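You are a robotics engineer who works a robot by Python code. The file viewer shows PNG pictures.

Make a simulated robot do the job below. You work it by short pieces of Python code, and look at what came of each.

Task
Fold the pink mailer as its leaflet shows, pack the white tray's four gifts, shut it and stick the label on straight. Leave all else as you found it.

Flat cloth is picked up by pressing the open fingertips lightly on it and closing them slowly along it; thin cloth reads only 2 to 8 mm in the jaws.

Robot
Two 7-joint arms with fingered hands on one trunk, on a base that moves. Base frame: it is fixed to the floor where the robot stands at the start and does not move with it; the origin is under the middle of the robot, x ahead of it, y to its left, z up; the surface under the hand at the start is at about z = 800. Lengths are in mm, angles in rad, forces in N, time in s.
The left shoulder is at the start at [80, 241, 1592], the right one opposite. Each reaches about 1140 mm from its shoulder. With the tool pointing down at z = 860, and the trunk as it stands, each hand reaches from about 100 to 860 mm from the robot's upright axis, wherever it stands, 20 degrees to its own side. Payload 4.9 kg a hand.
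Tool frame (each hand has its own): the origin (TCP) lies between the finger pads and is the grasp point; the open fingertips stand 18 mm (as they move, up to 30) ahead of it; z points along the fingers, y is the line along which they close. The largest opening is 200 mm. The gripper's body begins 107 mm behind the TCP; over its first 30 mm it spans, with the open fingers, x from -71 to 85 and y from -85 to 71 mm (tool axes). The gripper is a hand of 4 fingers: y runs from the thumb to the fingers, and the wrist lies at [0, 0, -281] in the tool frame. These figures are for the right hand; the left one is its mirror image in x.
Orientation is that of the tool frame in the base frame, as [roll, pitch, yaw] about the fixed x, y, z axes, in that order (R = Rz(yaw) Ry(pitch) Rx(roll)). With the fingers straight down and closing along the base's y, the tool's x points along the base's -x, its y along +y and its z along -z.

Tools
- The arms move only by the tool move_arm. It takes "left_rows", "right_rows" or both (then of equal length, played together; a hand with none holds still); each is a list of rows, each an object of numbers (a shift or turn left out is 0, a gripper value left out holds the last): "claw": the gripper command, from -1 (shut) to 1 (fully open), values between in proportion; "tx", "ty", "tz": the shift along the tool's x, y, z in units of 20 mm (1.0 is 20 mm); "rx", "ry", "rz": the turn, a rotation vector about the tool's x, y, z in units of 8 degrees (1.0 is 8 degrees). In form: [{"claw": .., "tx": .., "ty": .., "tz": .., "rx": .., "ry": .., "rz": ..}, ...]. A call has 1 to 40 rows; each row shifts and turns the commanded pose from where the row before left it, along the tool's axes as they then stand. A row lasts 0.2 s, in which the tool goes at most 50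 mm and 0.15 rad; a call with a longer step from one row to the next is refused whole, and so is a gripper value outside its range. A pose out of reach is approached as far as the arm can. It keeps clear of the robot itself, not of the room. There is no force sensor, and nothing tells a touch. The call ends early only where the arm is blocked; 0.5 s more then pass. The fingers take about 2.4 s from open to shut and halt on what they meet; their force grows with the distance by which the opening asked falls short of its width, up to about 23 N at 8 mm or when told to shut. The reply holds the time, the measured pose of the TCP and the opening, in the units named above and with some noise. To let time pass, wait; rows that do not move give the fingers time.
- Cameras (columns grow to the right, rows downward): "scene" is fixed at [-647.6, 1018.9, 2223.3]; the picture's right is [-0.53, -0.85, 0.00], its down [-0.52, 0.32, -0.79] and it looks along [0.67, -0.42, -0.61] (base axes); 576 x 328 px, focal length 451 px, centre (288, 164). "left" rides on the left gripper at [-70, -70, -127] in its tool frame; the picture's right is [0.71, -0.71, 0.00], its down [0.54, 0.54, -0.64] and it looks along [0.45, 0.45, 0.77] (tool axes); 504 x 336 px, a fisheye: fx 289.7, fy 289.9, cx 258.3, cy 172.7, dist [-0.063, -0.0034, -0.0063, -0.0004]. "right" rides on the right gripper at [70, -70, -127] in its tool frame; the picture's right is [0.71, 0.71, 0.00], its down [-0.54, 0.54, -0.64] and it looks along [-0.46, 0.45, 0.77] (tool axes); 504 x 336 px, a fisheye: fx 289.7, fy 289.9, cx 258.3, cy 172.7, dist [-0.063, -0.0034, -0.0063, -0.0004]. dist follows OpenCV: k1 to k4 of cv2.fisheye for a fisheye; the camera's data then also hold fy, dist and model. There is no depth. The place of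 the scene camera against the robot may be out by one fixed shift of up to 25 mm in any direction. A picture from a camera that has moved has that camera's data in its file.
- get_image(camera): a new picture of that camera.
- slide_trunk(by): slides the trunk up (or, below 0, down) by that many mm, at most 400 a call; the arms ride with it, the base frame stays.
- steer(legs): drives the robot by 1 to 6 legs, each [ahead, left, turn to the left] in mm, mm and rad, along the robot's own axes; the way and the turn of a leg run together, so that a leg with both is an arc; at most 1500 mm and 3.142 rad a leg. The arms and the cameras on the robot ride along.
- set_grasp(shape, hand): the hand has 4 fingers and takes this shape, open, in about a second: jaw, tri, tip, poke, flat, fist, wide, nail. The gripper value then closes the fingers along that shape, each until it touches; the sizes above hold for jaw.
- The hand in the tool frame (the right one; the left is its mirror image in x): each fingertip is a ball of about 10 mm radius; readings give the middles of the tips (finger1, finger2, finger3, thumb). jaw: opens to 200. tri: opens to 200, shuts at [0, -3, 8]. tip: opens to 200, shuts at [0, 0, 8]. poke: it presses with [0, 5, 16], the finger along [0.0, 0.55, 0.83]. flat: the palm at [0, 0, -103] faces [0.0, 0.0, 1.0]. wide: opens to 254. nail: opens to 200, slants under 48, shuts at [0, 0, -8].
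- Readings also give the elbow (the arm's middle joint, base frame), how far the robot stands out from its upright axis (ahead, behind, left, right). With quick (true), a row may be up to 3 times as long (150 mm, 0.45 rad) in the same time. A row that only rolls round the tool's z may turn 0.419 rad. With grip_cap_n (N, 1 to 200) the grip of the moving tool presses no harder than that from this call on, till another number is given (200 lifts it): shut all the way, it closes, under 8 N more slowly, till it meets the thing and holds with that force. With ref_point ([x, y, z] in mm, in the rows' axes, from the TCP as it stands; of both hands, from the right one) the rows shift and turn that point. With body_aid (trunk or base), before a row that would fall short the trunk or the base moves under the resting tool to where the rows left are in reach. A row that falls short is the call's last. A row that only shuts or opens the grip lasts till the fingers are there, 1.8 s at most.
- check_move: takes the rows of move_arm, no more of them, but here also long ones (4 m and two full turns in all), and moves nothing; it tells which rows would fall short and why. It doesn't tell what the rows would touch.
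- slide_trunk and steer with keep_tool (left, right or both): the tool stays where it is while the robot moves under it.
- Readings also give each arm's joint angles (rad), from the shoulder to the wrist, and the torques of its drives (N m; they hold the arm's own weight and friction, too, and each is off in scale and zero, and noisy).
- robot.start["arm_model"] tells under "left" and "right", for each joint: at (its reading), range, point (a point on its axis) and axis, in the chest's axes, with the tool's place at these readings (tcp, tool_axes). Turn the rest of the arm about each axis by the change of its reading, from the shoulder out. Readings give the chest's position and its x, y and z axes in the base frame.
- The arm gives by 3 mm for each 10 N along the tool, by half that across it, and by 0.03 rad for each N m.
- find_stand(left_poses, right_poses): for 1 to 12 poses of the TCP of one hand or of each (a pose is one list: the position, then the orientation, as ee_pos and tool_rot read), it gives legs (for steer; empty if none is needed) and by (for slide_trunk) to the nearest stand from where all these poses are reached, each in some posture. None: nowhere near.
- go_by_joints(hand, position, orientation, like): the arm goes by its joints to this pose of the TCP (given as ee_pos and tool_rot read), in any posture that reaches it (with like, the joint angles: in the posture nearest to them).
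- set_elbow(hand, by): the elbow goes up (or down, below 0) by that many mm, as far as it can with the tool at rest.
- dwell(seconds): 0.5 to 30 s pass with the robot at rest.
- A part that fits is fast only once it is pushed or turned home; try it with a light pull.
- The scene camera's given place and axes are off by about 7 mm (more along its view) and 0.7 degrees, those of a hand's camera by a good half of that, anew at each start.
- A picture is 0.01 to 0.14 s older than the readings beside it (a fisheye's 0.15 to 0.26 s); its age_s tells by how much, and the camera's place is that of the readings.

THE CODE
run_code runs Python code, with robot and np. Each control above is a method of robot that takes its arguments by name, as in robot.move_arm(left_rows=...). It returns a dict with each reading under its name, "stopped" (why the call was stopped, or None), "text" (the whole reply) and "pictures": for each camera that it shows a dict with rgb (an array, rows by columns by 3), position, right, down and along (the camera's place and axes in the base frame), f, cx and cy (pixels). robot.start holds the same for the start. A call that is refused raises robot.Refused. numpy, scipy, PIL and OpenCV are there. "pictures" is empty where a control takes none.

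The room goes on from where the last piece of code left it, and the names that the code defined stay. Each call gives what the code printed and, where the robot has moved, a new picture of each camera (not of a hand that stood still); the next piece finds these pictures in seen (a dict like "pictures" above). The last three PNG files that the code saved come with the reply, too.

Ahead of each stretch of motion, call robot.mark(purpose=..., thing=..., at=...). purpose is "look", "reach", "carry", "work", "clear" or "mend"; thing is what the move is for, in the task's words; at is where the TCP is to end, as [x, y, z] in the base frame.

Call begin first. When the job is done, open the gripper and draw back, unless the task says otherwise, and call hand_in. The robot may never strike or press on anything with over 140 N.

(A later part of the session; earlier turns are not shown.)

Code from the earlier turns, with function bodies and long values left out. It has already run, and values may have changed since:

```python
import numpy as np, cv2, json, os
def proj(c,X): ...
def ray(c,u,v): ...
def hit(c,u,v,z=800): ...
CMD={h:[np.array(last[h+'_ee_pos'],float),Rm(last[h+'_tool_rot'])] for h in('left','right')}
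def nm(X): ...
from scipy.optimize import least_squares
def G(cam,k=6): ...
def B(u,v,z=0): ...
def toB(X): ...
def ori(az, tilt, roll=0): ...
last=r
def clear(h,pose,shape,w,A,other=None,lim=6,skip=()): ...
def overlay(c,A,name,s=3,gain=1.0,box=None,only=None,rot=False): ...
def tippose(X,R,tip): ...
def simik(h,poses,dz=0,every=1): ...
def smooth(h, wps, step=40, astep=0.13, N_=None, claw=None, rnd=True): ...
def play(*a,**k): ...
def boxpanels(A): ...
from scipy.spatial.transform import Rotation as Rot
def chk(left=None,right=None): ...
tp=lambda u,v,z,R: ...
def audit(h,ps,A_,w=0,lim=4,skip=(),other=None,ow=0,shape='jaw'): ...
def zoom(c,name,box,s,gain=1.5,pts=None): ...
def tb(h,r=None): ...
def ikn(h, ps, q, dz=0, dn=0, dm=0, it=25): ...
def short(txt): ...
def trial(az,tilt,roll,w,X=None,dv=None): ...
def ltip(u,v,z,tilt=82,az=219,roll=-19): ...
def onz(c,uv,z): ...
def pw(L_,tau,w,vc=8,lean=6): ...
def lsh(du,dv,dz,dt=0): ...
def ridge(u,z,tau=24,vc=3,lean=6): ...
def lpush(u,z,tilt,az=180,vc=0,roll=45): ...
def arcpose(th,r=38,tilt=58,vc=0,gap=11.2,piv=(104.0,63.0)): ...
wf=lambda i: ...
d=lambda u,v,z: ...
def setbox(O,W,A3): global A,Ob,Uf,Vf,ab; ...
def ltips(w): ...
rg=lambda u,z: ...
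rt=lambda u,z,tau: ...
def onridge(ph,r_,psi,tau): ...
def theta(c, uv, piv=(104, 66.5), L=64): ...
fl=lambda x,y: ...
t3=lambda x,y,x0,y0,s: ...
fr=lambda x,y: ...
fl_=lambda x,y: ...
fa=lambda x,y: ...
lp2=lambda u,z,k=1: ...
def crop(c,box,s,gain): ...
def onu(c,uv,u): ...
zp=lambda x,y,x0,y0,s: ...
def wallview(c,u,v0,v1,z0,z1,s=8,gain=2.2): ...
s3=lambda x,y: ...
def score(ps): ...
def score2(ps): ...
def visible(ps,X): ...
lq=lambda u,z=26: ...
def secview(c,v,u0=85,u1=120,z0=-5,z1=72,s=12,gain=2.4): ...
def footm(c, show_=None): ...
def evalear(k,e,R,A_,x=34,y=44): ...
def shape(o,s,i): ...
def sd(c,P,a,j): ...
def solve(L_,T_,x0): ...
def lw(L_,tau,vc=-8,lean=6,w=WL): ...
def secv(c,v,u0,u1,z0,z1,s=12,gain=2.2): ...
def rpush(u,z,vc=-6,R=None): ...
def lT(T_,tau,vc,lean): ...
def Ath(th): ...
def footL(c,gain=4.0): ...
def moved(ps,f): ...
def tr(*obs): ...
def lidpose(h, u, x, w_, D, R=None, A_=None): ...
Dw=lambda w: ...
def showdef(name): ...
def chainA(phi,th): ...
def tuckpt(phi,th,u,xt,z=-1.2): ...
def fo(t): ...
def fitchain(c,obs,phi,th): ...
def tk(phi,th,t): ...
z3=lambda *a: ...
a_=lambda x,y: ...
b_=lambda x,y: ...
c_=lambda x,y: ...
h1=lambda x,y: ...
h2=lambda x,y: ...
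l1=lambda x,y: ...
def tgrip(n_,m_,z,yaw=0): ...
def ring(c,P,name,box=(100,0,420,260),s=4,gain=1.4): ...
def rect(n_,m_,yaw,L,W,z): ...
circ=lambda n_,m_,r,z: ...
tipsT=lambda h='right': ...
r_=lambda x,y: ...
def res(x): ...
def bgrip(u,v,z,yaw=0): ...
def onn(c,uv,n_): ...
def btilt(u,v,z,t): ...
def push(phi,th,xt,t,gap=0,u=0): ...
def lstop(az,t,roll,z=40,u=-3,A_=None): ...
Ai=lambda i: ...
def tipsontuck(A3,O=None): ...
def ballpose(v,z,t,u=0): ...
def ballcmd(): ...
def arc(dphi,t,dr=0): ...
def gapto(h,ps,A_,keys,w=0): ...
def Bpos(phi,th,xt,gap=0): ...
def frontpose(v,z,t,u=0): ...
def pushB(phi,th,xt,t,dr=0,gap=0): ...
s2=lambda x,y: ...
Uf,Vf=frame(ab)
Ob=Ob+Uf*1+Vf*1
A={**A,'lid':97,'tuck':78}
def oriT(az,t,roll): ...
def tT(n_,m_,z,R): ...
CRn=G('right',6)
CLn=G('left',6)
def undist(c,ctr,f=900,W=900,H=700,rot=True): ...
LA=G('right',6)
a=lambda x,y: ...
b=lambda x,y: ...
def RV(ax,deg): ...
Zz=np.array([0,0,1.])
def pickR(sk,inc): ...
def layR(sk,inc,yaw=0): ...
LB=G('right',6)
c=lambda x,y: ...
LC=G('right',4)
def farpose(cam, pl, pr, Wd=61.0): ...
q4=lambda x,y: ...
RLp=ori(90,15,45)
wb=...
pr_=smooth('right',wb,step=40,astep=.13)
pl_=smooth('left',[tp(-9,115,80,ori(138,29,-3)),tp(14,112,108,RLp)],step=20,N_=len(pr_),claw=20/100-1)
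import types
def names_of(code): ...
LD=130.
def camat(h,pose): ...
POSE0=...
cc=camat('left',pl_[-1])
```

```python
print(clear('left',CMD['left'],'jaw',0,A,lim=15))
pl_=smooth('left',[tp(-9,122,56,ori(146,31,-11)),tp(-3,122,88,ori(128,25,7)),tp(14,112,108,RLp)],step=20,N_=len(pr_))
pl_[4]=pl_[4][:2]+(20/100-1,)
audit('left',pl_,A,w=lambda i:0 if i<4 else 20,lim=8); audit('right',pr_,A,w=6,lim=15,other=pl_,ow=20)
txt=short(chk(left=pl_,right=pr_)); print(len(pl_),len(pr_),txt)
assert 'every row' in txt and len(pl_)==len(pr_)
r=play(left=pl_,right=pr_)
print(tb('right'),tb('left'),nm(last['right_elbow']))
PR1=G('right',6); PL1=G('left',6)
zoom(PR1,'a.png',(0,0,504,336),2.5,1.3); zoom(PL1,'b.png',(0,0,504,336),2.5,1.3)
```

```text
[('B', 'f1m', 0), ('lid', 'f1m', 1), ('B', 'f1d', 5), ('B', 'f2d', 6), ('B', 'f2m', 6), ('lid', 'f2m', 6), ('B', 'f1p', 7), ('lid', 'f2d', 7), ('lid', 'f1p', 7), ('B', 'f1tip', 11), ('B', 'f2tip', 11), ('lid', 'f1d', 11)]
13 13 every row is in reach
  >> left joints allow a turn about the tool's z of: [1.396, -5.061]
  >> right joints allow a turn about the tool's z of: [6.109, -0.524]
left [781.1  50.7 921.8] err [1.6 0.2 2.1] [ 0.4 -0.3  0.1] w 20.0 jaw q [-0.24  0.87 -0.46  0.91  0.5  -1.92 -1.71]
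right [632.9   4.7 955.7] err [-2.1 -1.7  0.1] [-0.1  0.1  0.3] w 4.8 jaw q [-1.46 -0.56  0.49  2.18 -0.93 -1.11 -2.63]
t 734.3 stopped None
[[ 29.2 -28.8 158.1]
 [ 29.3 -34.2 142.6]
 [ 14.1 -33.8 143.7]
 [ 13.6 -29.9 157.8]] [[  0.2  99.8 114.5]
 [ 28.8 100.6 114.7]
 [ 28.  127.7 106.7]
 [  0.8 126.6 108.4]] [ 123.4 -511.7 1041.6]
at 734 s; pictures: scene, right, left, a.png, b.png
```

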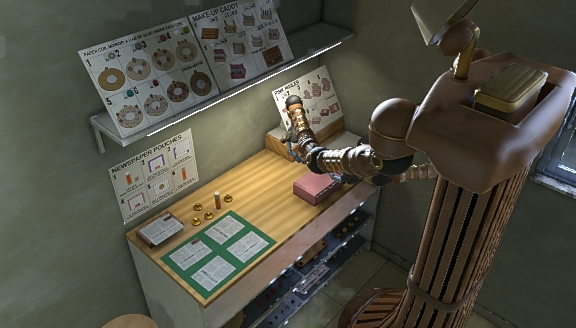

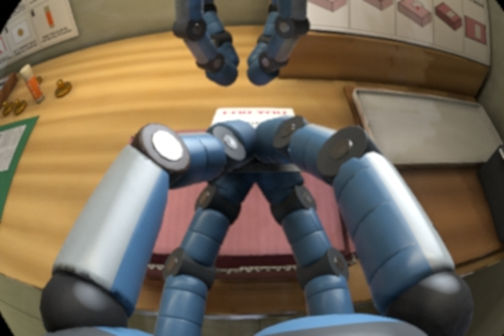

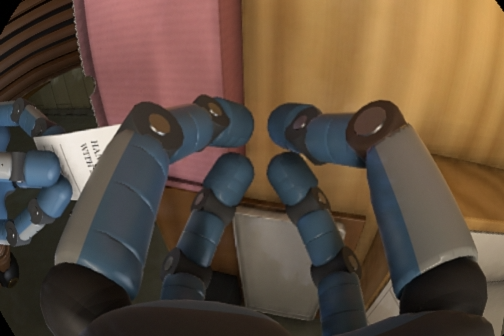

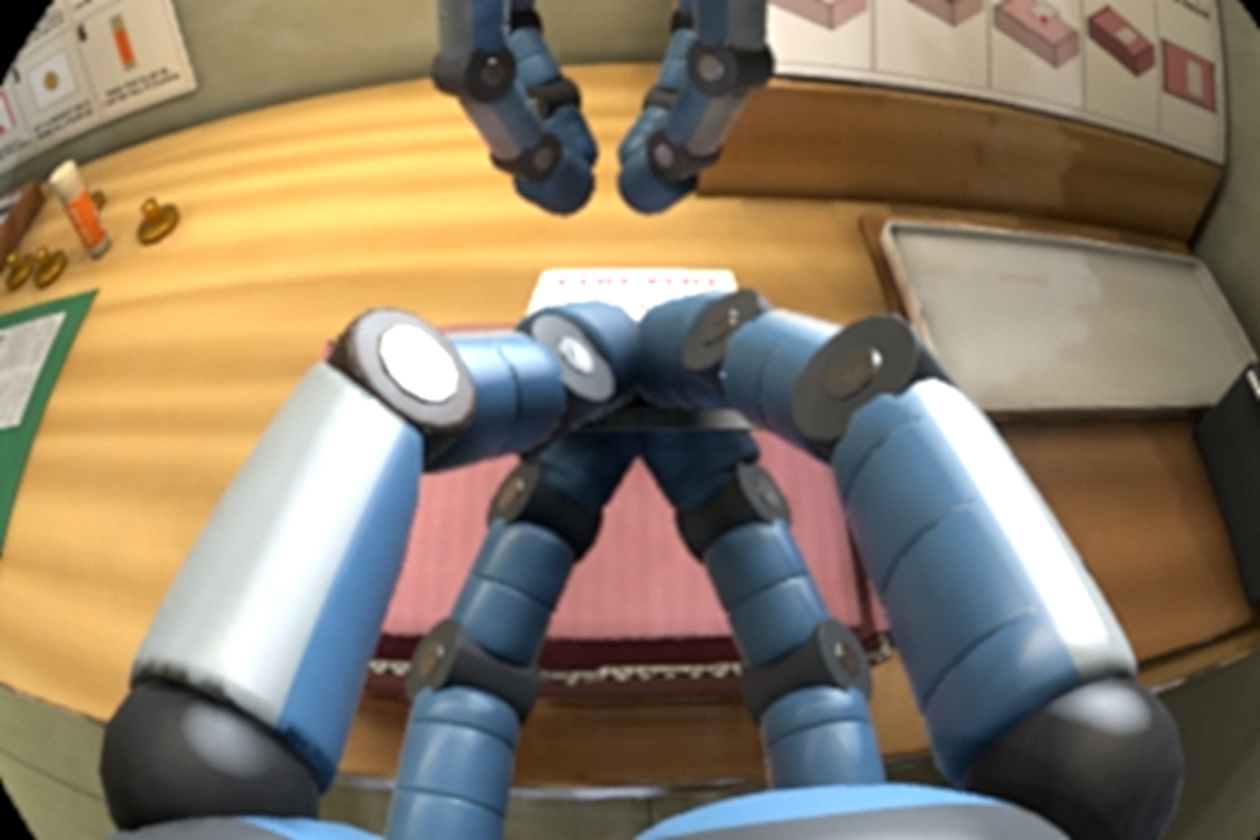

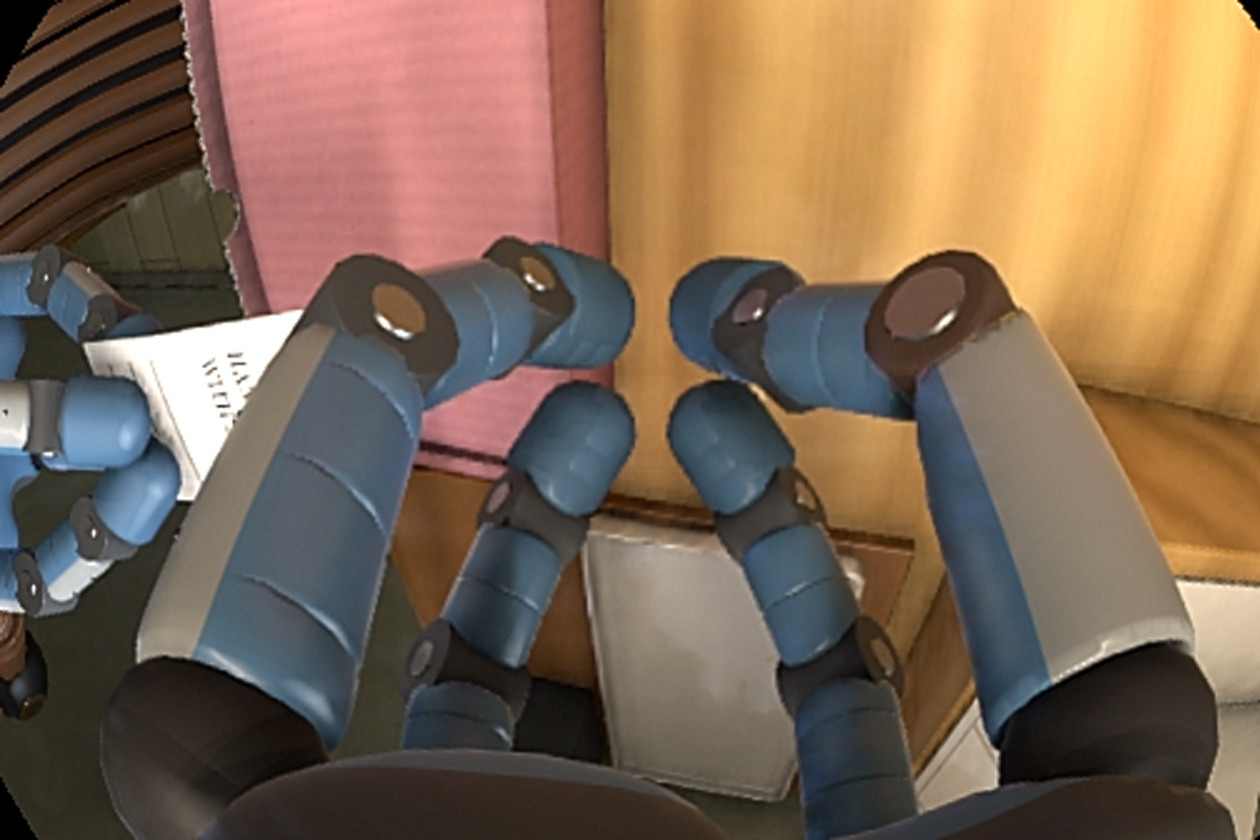

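```python
overlay(PL1,A,'a.png',s=4,gain=1.2,box=(30,0,330,230),only=['lid','F','B','sR','sL','base'])
overlay(PR1,A,'b.png',s=4,gain=1.2,box=(100,80,400,310),only=['lid','F','sR','sL'])
PS1=G('scene',10); overlay(PS1,A,'c.png',s=12,gain=1.2,box=(275,150,375,220),only=['lid','F','sR','sL','oL','base'])
```

```text
at 734 s; pictures: a.png, b.png, c.png
```

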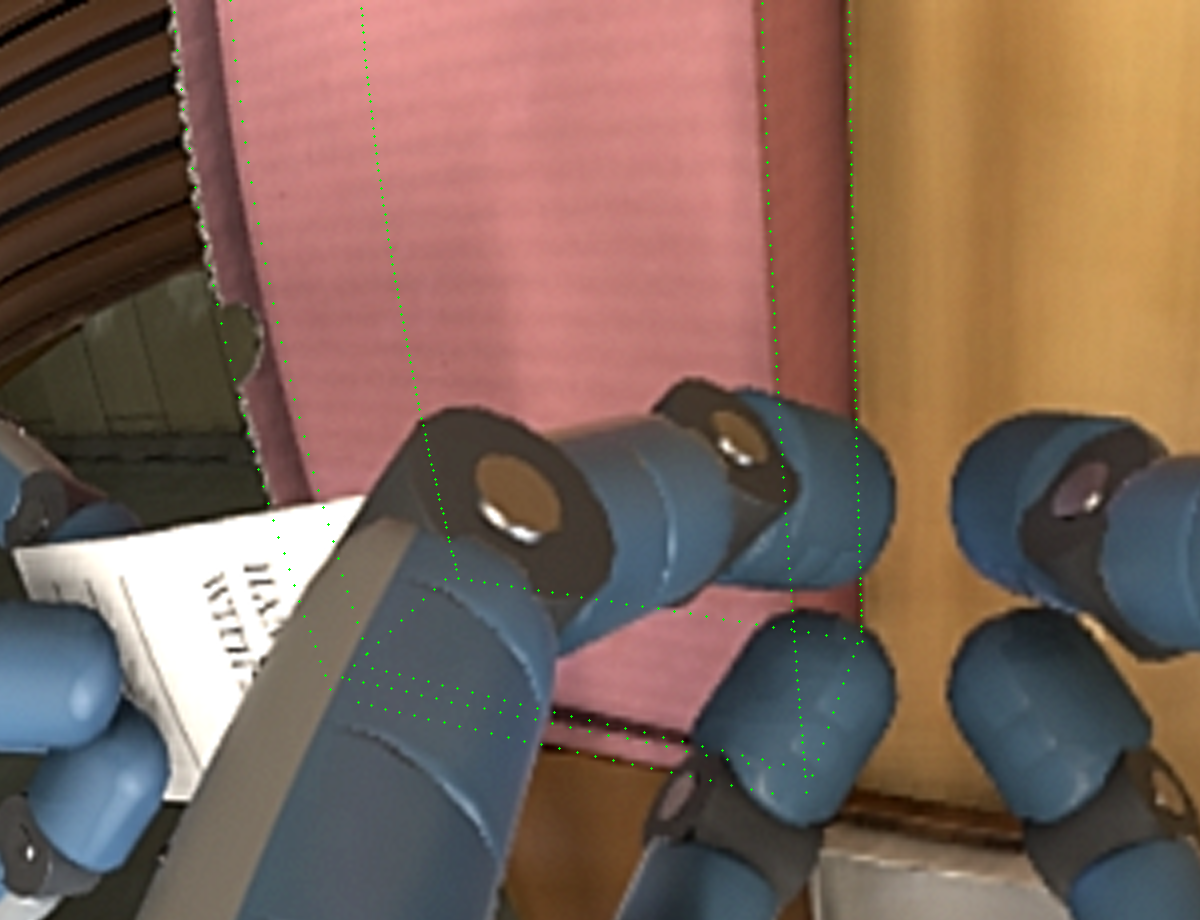

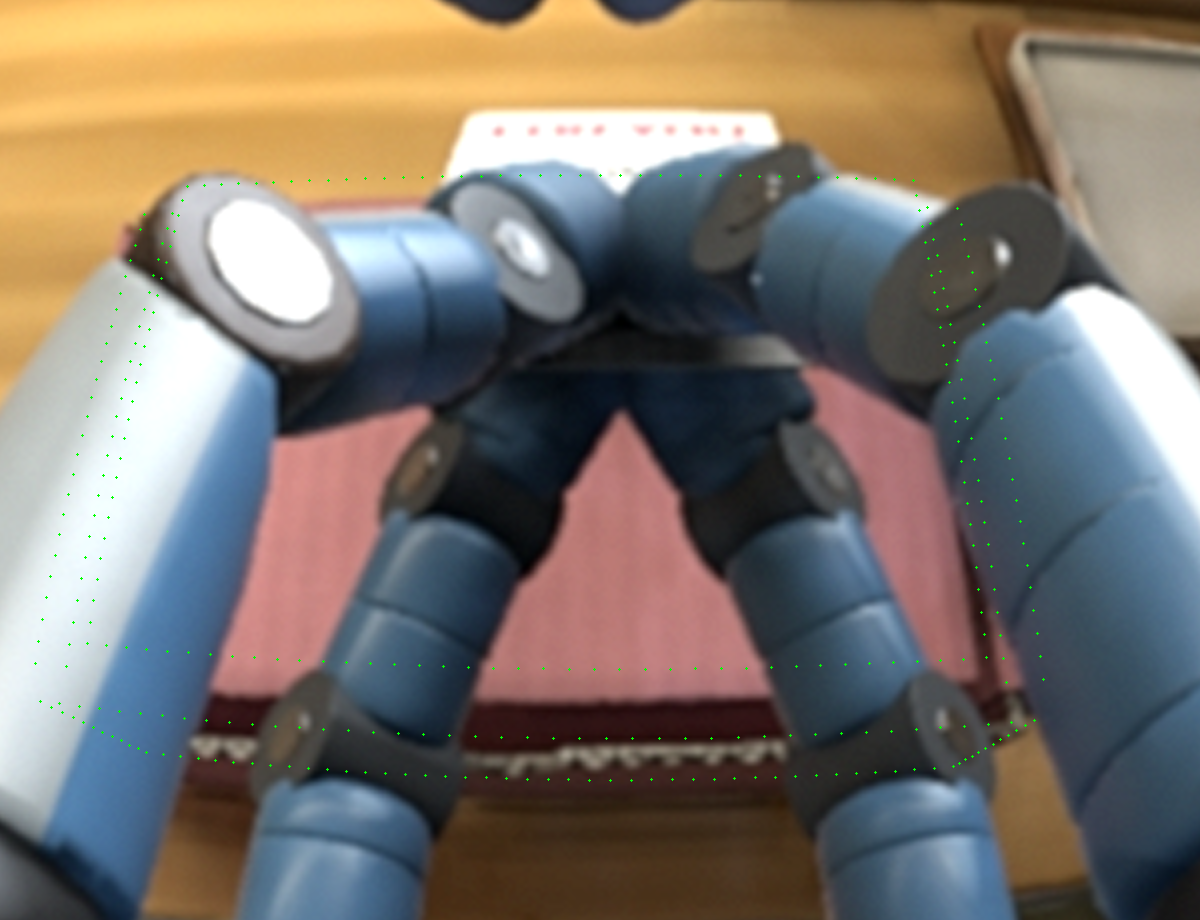

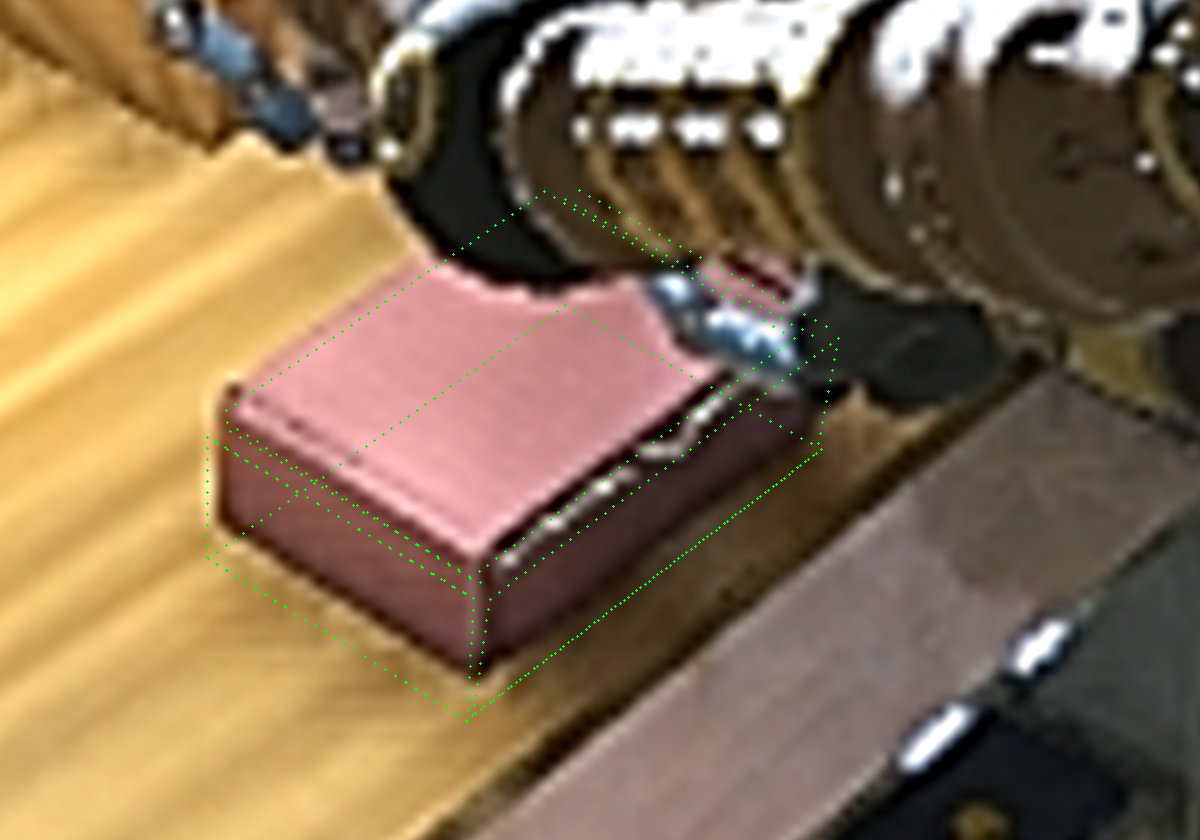

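```python
zoom(PR1,'a.png',(160,0,350,190),6,1.0,pts=[B(*x) for x in tb('left')]+[B(*x) for x in tb('right')])
zoom(PL1,'b.png',(0,80,160,240),7,1.0,pts=[B(*x) for x in tb('right')])
```

```text
at 734 s; pictures: a.png, b.png
```

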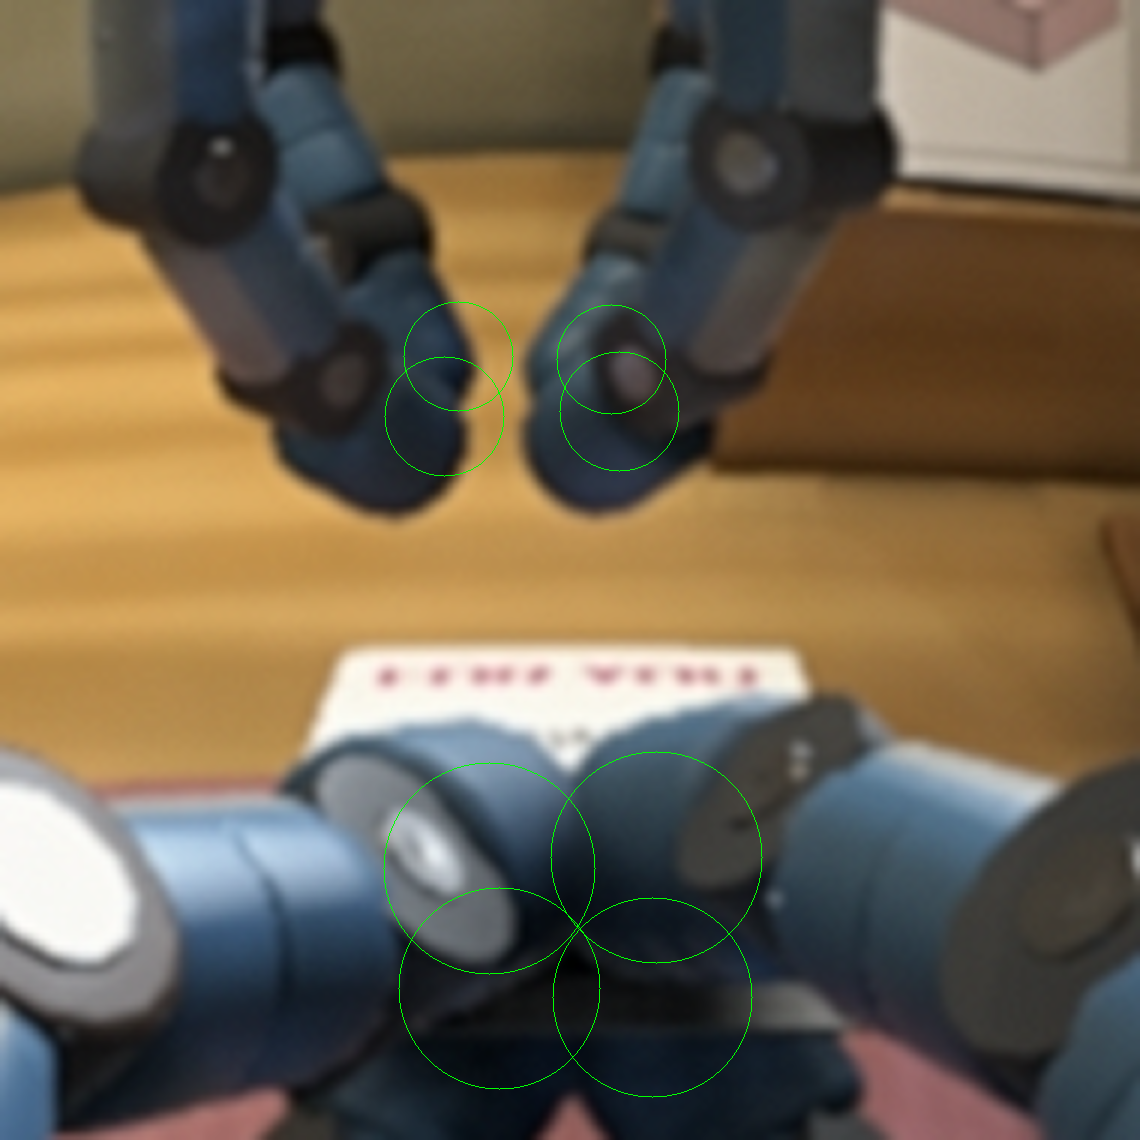

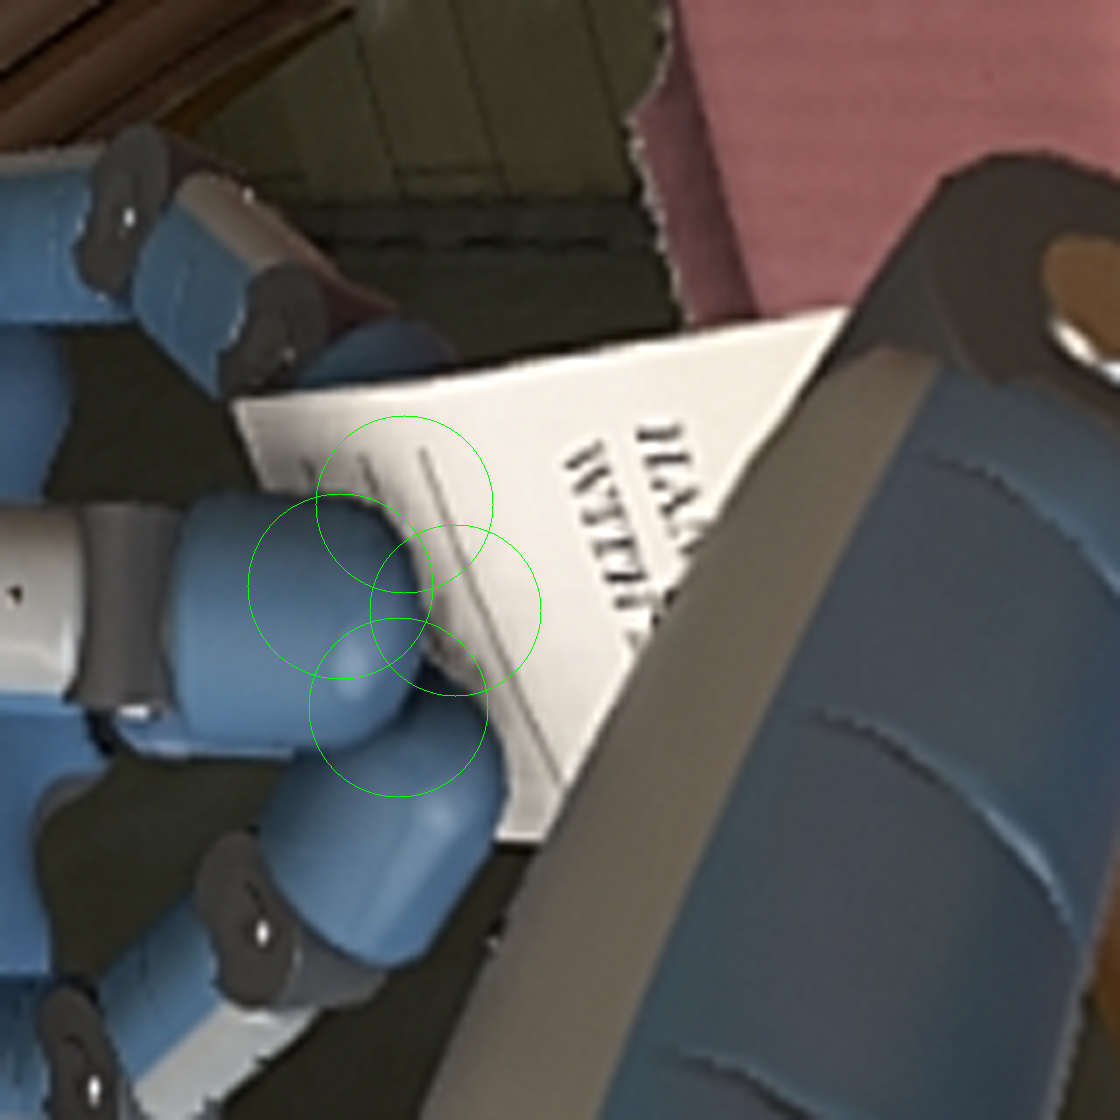

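```python
from scipy.ndimage import map_coordinates, gaussian_filter
def edge(cam,p0,p1,N=12,hw=4,sign=0,ch=None,sig=.7):
    # sub-pixel edge points between two rough native pixels
    im=cam['rgb'].astype(float); g=im.mean(2) if ch is None else im@np.array(ch,float)
    g=gaussian_filter(g,sig); p0=np.array(p0,float); p1=np.array(p1,float); t_=(p1-p0)/np.linalg.norm(p1-p0); nn=np.array([-t_[1],t_[0]]); out=[]
    s_=np.arange(-hw,hw+.01,.1)
    for f_ in np.linspace(0,1,N):
        c_=p0+f_*(p1-p0); pr=0
        for o in (-1,0,1):
            P_=c_+o*t_+s_[:,None]*nn; pr=pr+map_coordinates(g,[P_[:,1],P_[:,0]],order=3)
        dv=np.gradient(pr); dv=np.abs(dv) if sign==0 else dv*sign
        out.append(c_+s_[dv.argmax()]*nn)
    return np.array(out)
def onzB(cam,P_,z): return np.array([toB(hit(cam,x,y,Ob[2]+z)) for x,y in P_])
def linefit(X,axis):
    o=1-axis; k=np.polyfit(X[:,axis],X[:,o],1); res=X[:,o]-np.polyval(k,X[:,axis])
    ang=np.degrees(np.arctan(k[0]))*(1 if axis==0 else -1)
    return dict(yaw=round(float(ang),2),at0=round(float(k[1]),1),rms=round(float(res.std()),2),rng=X[[0,-1],axis].round().tolist())
w4=lambda x,y: zp(x,y,100,80,4)
E1=np.r_[edge(PR1,w4(218,695),w4(280,697),4),edge(PR1,w4(490,700),w4(770,700),12),edge(PR1,w4(955,684),w4(972,682),2)]
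for z in (60,63): print('R lid front',z,linefit(onzB(PR1,E1,z),0))
E2=edge(PR1,w4(315,204),w4(420,200),6); print('R lid back',onzB(PR1,E2,66).round(1)[[0,-1]])
E3=edge(PR1,w4(962,575),w4(977,675),6,hw=2.5); print('R lid right',onzB(PR1,E3,61.5).round(1)[[0,-1]])
w6=lambda x,y: zp(x,y,160,0,6)
E4=edge(PR1,w6(365,648),w6(780,648),14,ch=(0,0,1)); 
X1,X2=farpose(PR1,w6(343,650),w6(797,650)); print('far',toB(X1).round(1),toB(X2).round(1))
print('R label far',linefit(onzB(PR1,E4,toB(X1)[2]),0))
print('tips',tb('right').mean(0))
l4=lambda x,y: zp(x,y,30,0,4)
E5=np.r_[edge(PL1,l4(220,15),l4(245,200),8,hw=3),edge(PL1,l4(250,230),l4(308,490),10,hw=3)]; print('L lid front',linefit(onzB(PL1,E5,61),0))
E6=edge(PL1,l4(753,15),l4(773,370),14,hw=3); print('L lid back',linefit(onzB(PL1,E6,66),0))
E7=edge(PL1,l4(848,15),l4(855,400),14,hw=3); print('L floor back',linefit(onzB(PL1,E7,-2),0))
```

```text
R lid front 60 {'yaw': 1.3, 'at0': -64.5, 'rms': 0.28, 'rng': [-64.0, 94.0]}
R lid front 63 {'yaw': 1.3, 'at0': -65.4, 'rms': 0.28, 'rng': [-63.0, 93.0]}
R lid back [[-57.6  59.3  66. ]
 [-29.7  59.1  66. ]]
R lid right [[ 94.7 -38.6  61.5]
 [ 95.1 -61.7  61.5]]
far [ -9.6  36.2 122.2] [ 51.4  36.2 122.2]
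R label far {'yaw': -0.24, 'at0': 36.6, 'rms': 0.13, 'rng': [-7.0, 49.0]}
tips [ 21.55  -31.675 150.55 ]
L lid front {'yaw': 0.94, 'at0': -57.7, 'rms': 0.13, 'rng': [-85.0, 40.0]}
L lid back {'yaw': 0.49, 'at0': 73.1, 'rms': 0.1, 'rng': [-66.0, -0.0]}
L floor back {'yaw': 0.79, 'at0': 67.1, 'rms': 0.21, 'rng': [-59.0, 37.0]}
at 734 s; pictures: none, as the robot has not moved
```

```python
Rl=layR(0,19,1.2); RLp=ori(91,15,45)
for z in (104,93,90):
    print(z,clear('right',tp(16,-16,z,Rl),'jaw',6,A,lim=8), clear('right',tp(16,-16,z,Rl),'jaw',18,A,lim=8))
pr_=smooth('right',[tp(16,-16,107,Rl)],step=12)
pl_=smooth('left',[tp(19,85,112,RLp),tp(20,52,104,RLp)],step=20,N_=len(pr_))
pr_=smooth('right',[tp(16,-16,107,Rl)],step=12,N_=len(pl_))
print(len(pr_),len(pl_),short(chk(left=pl_,right=pr_)))
audit('right',pr_,A,w=6,lim=8,other=pl_,ow=20); audit('left',pl_,A,w=20,lim=8)
print(clear('left',tp(20,31,78,RLp),'jaw',20,A,other=('right',tp(16,-16,92,Rl),'jaw',6),lim=25))
```

```text
104 [] []
93 [('F', 'f2p', 1), ('F', 'f3m', 1), ('F', 'f3p', 2), ('F', 'f2m', 2), ('lid', 'f3m', 7), ('lid', 'f2m', 7), ('tuck', 'f2m', 8)] [('F', 'f3m', -3), ('F', 'f2m', -3), ('F', 'f2p', -1), ('F', 'f3p', 0), ('lid', 'f3m', 4), ('lid', 'f2m', 4), ('tuck', 'f2m', 4), ('tuck', 'f3m', 5), ('lid', 'f3d', 6), ('lid', 'f2d', 6)]
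90 [('F', 'f3m', -2), ('F', 'f2p', -1), ('F', 'f2m', -1), ('F', 'f3p', 0), ('lid', 'f2m', 4), ('lid', 'f3m', 5), ('tuck', 'f3m', 5), ('tuck', 'f2m', 5), ('lid', 'f3d', 7), ('lid', 'f2d', 7)] [('F', 'f3m', -6), ('F', 'f2m', -6), ('F', 'f2p', -4), ('F', 'f3p', -2), ('lid', 'f3m', 1), ('lid', 'f2m', 1), ('tuck', 'f2m', 1), ('tuck', 'f3m', 2), ('lid', 'f2d', 3), ('lid', 'f3d', 3), ('lid', 'f2tip', 5), ('lid', 'f3tip', 5)]
4 4 every row is in reach
[('lid', 'thtip', 1), ('lid', 'f3tip', 1), ('lid', 'thd', 5), ('lid', 'f3d', 5), ('HAND thtip', 'f1m', 8), ('lid', 'f1tip', 9), ('lid', 'f2tip', 9), ('lid', 'f2d', 15), ('lid', 'f1d', 15), ('lid', 'thm', 17), ('lid', 'f3m', 17), ('B', 'f3d', 18), ('B', 'thd', 19), ('B', 'f3tip', 20), ('B', 'thm', 21), ('B', 'thtip', 21), ('B', 'f3m', 21)]
at 734 s; pictures: scene
```

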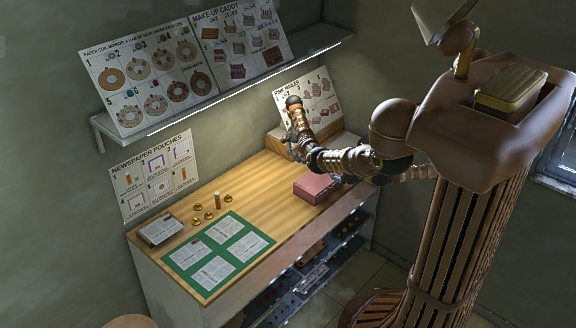

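```python
for inc,z in ((22,97),(24,98),(24,100)):
    Rl=layR(0,inc,1.2)
    print(inc,z,clear('right',tp(16,-14,z,Rl),'jaw',6,A,lim=10)[:2], clear('right',tp(16,-14,z,Rl),'jaw',18,A,lim=10)[:2])
Rl=layR(0,23,1.2)
def padpose(u,v,z,R,w):
    # pose that puts the low (back) pair's middle at u,v,z
    tips=np.array([[10+w/2,0,9],[0,10+w/2,9],[-10-w/2,0,9],[0,-10-w/2,9]]); o=np.argsort((tips@R.T)@(Zz-0.01*Vf))[:2]
    return tippose(B(u,v,z),R,tips[o].mean(0))
for t in (20,25):
    RLp=ori(91,t,45); P_=padpose(20,43,75,RLp,20)
    print(t,[c_ for c_ in clear('left',P_,'jaw',20,A,other=('right',tp(16,-14,98,Rl),'jaw',6),lim=25)][:8])
    print(short(chk(left=smooth('left',[padpose(20,60,100,RLp,20),P_],step=20))))
```

```text
22 97 [('F', 'f3p', 8), ('F', 'f2p', 8)] [('F', 'f3m', 4), ('F', 'f3p', 5)]
24 98 [] [('F', 'f3m', 7), ('F', 'f2p', 8)]
24 100 [] [('F', 'f3m', 9), ('F', 'f2p', 10)]
20 [('lid', 'thtip', 1), ('lid', 'f3tip', 1), ('lid', 'thd', 5), ('lid', 'f3d', 5), ('HAND thtip', 'f1m', 6), ('lid', 'f1tip', 12), ('lid', 'f2tip', 12), ('lid', 'f3m', 16)]
every row is in reach
25 [('lid', 'thtip', 1), ('lid', 'f3tip', 1), ('lid', 'thd', 5), ('lid', 'f3d', 5), ('HAND thtip', 'f1d', 9), ('lid', 'f1tip', 14), ('lid', 'f2tip', 14), ('lid', 'thm', 15)]
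every row is in reach
at 734 s; pictures: scene
```

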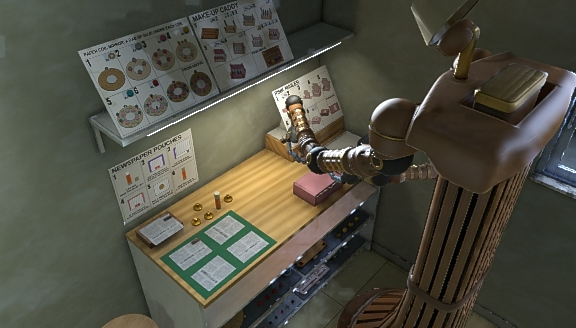

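```python
Rl=layR(0,22,1.2); RLp=ori(91,25,45)
pl_=smooth('left',[padpose(19,95,106,ori(91,20,45),20),padpose(20,60,100,RLp,20)],step=18)
pr_=smooth('right',[tp(16,-13.5,110,Rl)],step=12,N_=len(pl_))
txt=short(chk(left=pl_,right=pr_)); print(len(pr_),len(pl_),txt)
bad=audit('right',pr_,A,w=6,lim=6,other=pl_,ow=20)+audit('left',pl_,A,w=20,lim=6)
assert 'every row' in txt and len(pl_)==len(pr_) and not bad
r=play(left=pl_,right=pr_)
print(tb('right').mean(0),tb('left'),nm(last['right_elbow']))
PR2=G('right',6); PL2=G('left',6)
zoom(PR2,'a.png',(100,20,420,260),4,1.0); zoom(PL2,'b.png',(40,0,360,240),4,1.1)
```

```text
4 4 every row is in reach
  >> left joints allow a turn about the tool's z of: [1.396, -4.538]
  >> right joints allow a turn about the tool's z of: [5.76, -0.524]
left [720.3  27.9 919.5] err [ 0.6 -0.6  2.4] [ 0.4 -0.2 -0.2] w 20.0 jaw q [-0.19  0.84 -0.58  0.95  0.72 -2.02 -1.59]
right [648.1  12.3 913.3] err [-0.2 -1.6 -3.1] [-0.1 -0.2  0.1] w 4.5 jaw q [-1.47 -0.54  0.55  2.11 -0.82 -1.06 -2.67]
t 735.6 stopped None
[ 17.25 -14.95 108.2 ] [[  7.   34.5 115.1]
 [ 35.7  35.7 115.1]
 [ 34.5  61.  102.5]
 [  7.3  59.8 104.4]] [ 133.8 -500.5 1031.4]
at 736 s; pictures: scene, right, left, a.png, b.png
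```

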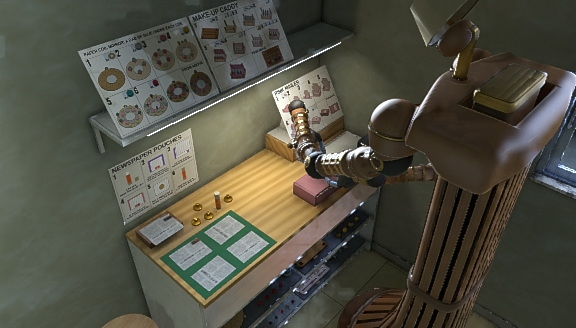

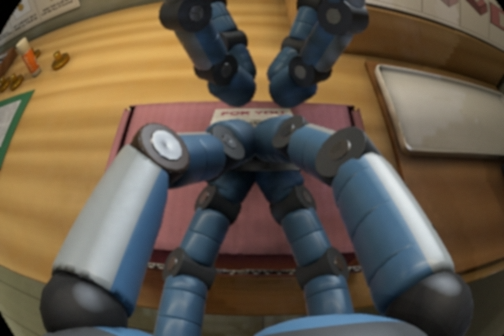

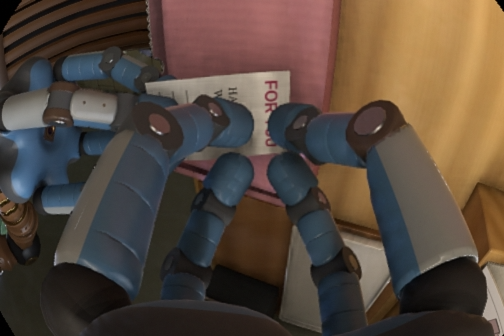

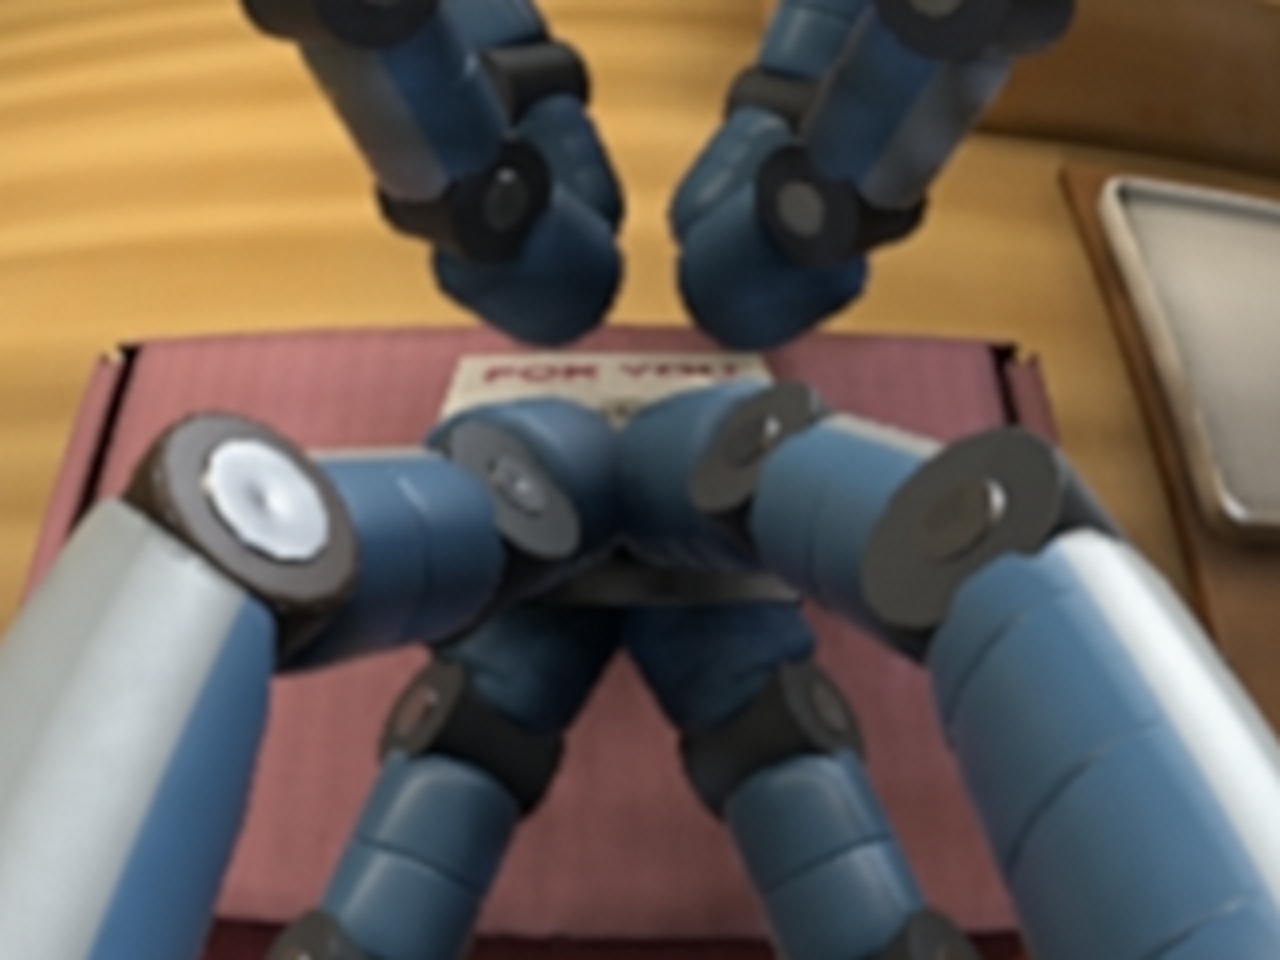

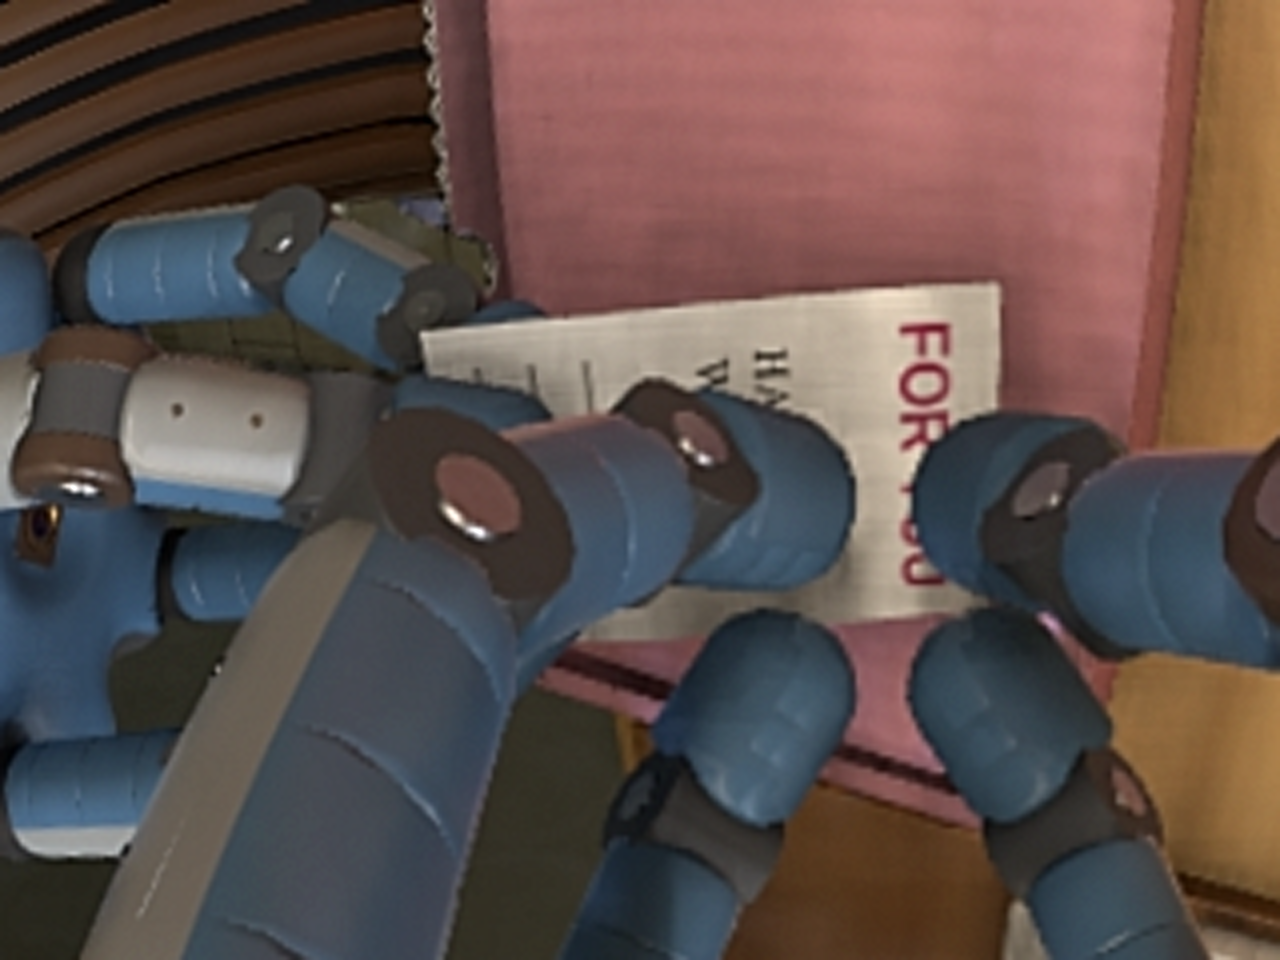

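```python
r4=lambda x,y: zp(x,y,100,20,4); l4=lambda x,y: zp(x,y,40,0,4)
def lidz(v): return 61+(v+57.5)/130.5*5
def onlid(cam,P_,dz=0):
    out=[]
    for x,y in P_:
        z=63
        for _ in range(4): X=toB(hit(cam,x,y,Ob[2]+z+dz)); z=lidz(X[1])
        out.append(X)
    return np.array(out)
def movecam(cam,x):
    R=Rot.from_rotvec(np.radians(x[3:6])@np.array([Uf,Vf,Zz])).as_matrix(); d_=dict(cam)
    d_['position']=cam['position']+x[:3]@np.array([Uf,Vf,Zz])
    for k in ('right','down','along'): d_[k]=R@cam[k]
    return d_
def reg(cam,E):
    tgt={'front':(1,-57.5),'back':(1,73.),'left':(0,-98.5),'right':(0,98.5)}
    def res(x):
        c_=movecam(cam,x); e=[]
        for k,P_ in E.items(): e+=list((onlid(c_,P_)[:,tgt[k][0]]-tgt[k][1])/np.sqrt(len(P_))*3)
        return np.r_[e,x/np.array([4,4,2.5,.7,.7,1.5])]
    s=least_squares(res,np.zeros(6)); print('reg',s.x.round(2),'rms',np.sqrt(np.mean(s.fun[:-6]**2)).round(2)); return movecam(cam,s.x)
ER={'back':np.r_[edge(PR2,r4(160,341),r4(460,326),8,hw=3),edge(PR2,r4(630,324),r4(680,325),2,hw=3),edge(PR2,r4(840,332),r4(980,342),5,hw=3)],
    'front':np.r_[edge(PR2,r4(228,919),r4(285,924),3),edge(PR2,r4(490,935),r4(760,937),8),edge(PR2,r4(960,932),r4(1010,929),2)],
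    'left':edge(PR2,r4(137,355),r4(95,490),6,hw=1.5),'right':edge(PR2,r4(994,355),r4(1004,420),4,hw=1.5)}
EL={'front':edge(PL2,l4(488,15),l4(511,280),10,hw=3),'back':edge(PL2,l4(1171,15),l4(1131,420),10,hw=2.5),
    'right':np.r_[edge(PL2,l4(600,655),l4(660,677),3,hw=1.5),edge(PL2,l4(860,745),l4(925,766),3,hw=1.5)]}
for nme,cam,E in (('R',PR2,ER),('L',PL2,EL)):
    for k,P_ in E.items(): print(nme,k,linefit(onlid(cam,P_),0 if k in('front','back') else 1), onlid(cam,P_).mean(0).round(1))
QR=reg(PR2,ER); QL=reg(PL2,EL)
def tri2(*obs):
    M_=np.zeros((3,3)); b_=np.zeros(3)
    for cam,pxy in obs:
        d_=ray(cam,*pxy); d_=d_/np.linalg.norm(d_); P_=np.eye(3)-np.outer(d_,d_); M_+=P_; b_+=P_@cam['position']
    X=np.linalg.solve(M_,b_); return toB(X).round(1),[round(float(np.linalg.norm(np.cross(X-cam['position'],ray(cam,*pxy)/np.linalg.norm(ray(cam,*pxy))))),1) for cam,pxy in obs]
print('far left',tri2((QR,r4(462,355)),(QL,l4(999,282))))
X1,X2=farpose(QR,r4(462,355),r4(763,353)); print(toB(X1).round(1),toB(X2).round(1))
Ef=edge(PR2,r4(475,355),r4(750,353),12,hw=2.5,ch=(0,1,0)); 
for z in (70,74): print('R far',z,linefit(onzB(QR,Ef,z),0),'L far',linefit(onzB(QL,edge(PL2,l4(999,292),l4(998,402),8,hw=2.5,ch=(0,1,0)),z),0))
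for z in (110,113,116): print('near left',toB(hit(QL,*l4(420,333),Ob[2]+z)).round(1))
```

```text
R back {'yaw': 0.11, 'at0': 64.2, 'rms': 0.13, 'rng': [-91.0, 94.0]} [-0.5 64.2 65.7]
R front {'yaw': 0.22, 'at0': -63.5, 'rms': 0.19, 'rng': [-51.0, 84.0]} [ 12.5 -63.4  60.8]
R left {'yaw': 0.1, 'at0': -95.7, 'rms': 0.03, 'rng': [59.0, 22.0]} [-95.7  40.4  64.7]
R right {'yaw': -0.3, 'at0': 95.2, 'rms': 0.07, 'rng': [60.0, 42.0]} [95.5 51.  65.2]
L front {'yaw': -0.0, 'at0': -59.2, 'rms': 0.12, 'rng': [-60.0, -1.0]} [-30.7 -59.2  60.9]
L back {'yaw': 0.31, 'at0': 72.5, 'rms': 0.13, 'rng': [-64.0, 3.0]} [-31.   72.3  66. ]
L right {'yaw': 1.14, 'at0': 95.4, 'rms': 0.03, 'rng': [-48.0, 40.0]} [95.5 -3.6 63.1]
reg [ 1.09  3.77  4.56  0.24  0.15 -0.04] rms 0.36
reg [ 2.85 -0.52  0.43  0.52 -0.21 -0.32] rms 0.18
far left (array([-16.8,  53.3,  78.2]), [0.3, 0.3])
[-16.7  54.1  77.5] [44.2 55.5 77.5]
R far 70 {'yaw': 1.18, 'at0': 61.1, 'rms': 0.21, 'rng': [-15.0, 43.0]} L far {'yaw': 1.87, 'at0': 51.2, 'rms': 0.13, 'rng': [-12.0, 7.0]}
R far 74 {'yaw': 1.18, 'at0': 57.6, 'rms': 0.21, 'rng': [-15.0, 42.0]} L far {'yaw': 1.87, 'at0': 52.5, 'rms': 0.13, 'rng': [-14.0, 5.0]}
near left [ -9.1 -34.6 110. ]
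near left [-10.7 -31.3 113. ]
near left [-12.3 -28.  116. ]
at 736 s; pictures: none, as the robot has not moved
```

```python
Rl=layR(0,22,-0.6)
pr_=smooth('right',[tp(19.5,-16,102,Rl)],step=5)
r=play(right=pr_)
print(tb('right').mean(0),nm(last['right_elbow']))
PR3=G('right',6); PL3=G('left',6)
zoom(PR3,'a.png',(100,20,420,280),4,1.0); zoom(PL3,'b.png',(40,0,360,240),4,1.1)
```

```text
>> right joints allow a turn about the tool's z of: [6.109, -0.524]
left [720.4  27.9 919.6] err [ 0.7 -0.6  2.5] [ 0.3 -0.  -0.2] w 20.0 jaw q [-0.19  0.85 -0.58  0.95  0.72 -2.02 -1.6 ]
right [646.6   8.8 908.6] err [-0.1 -1.3  0.2] [-0.2 -0.4  0.3] w 4.5 jaw q [-1.46 -0.52  0.53  2.09 -0.85 -1.08 -2.64]
t 737.1 stopped None
[ 20.5   -17.175 103.375] [ 130.5 -497.5 1031. ]
at 737 s; pictures: scene, right, a.png, b.png
```

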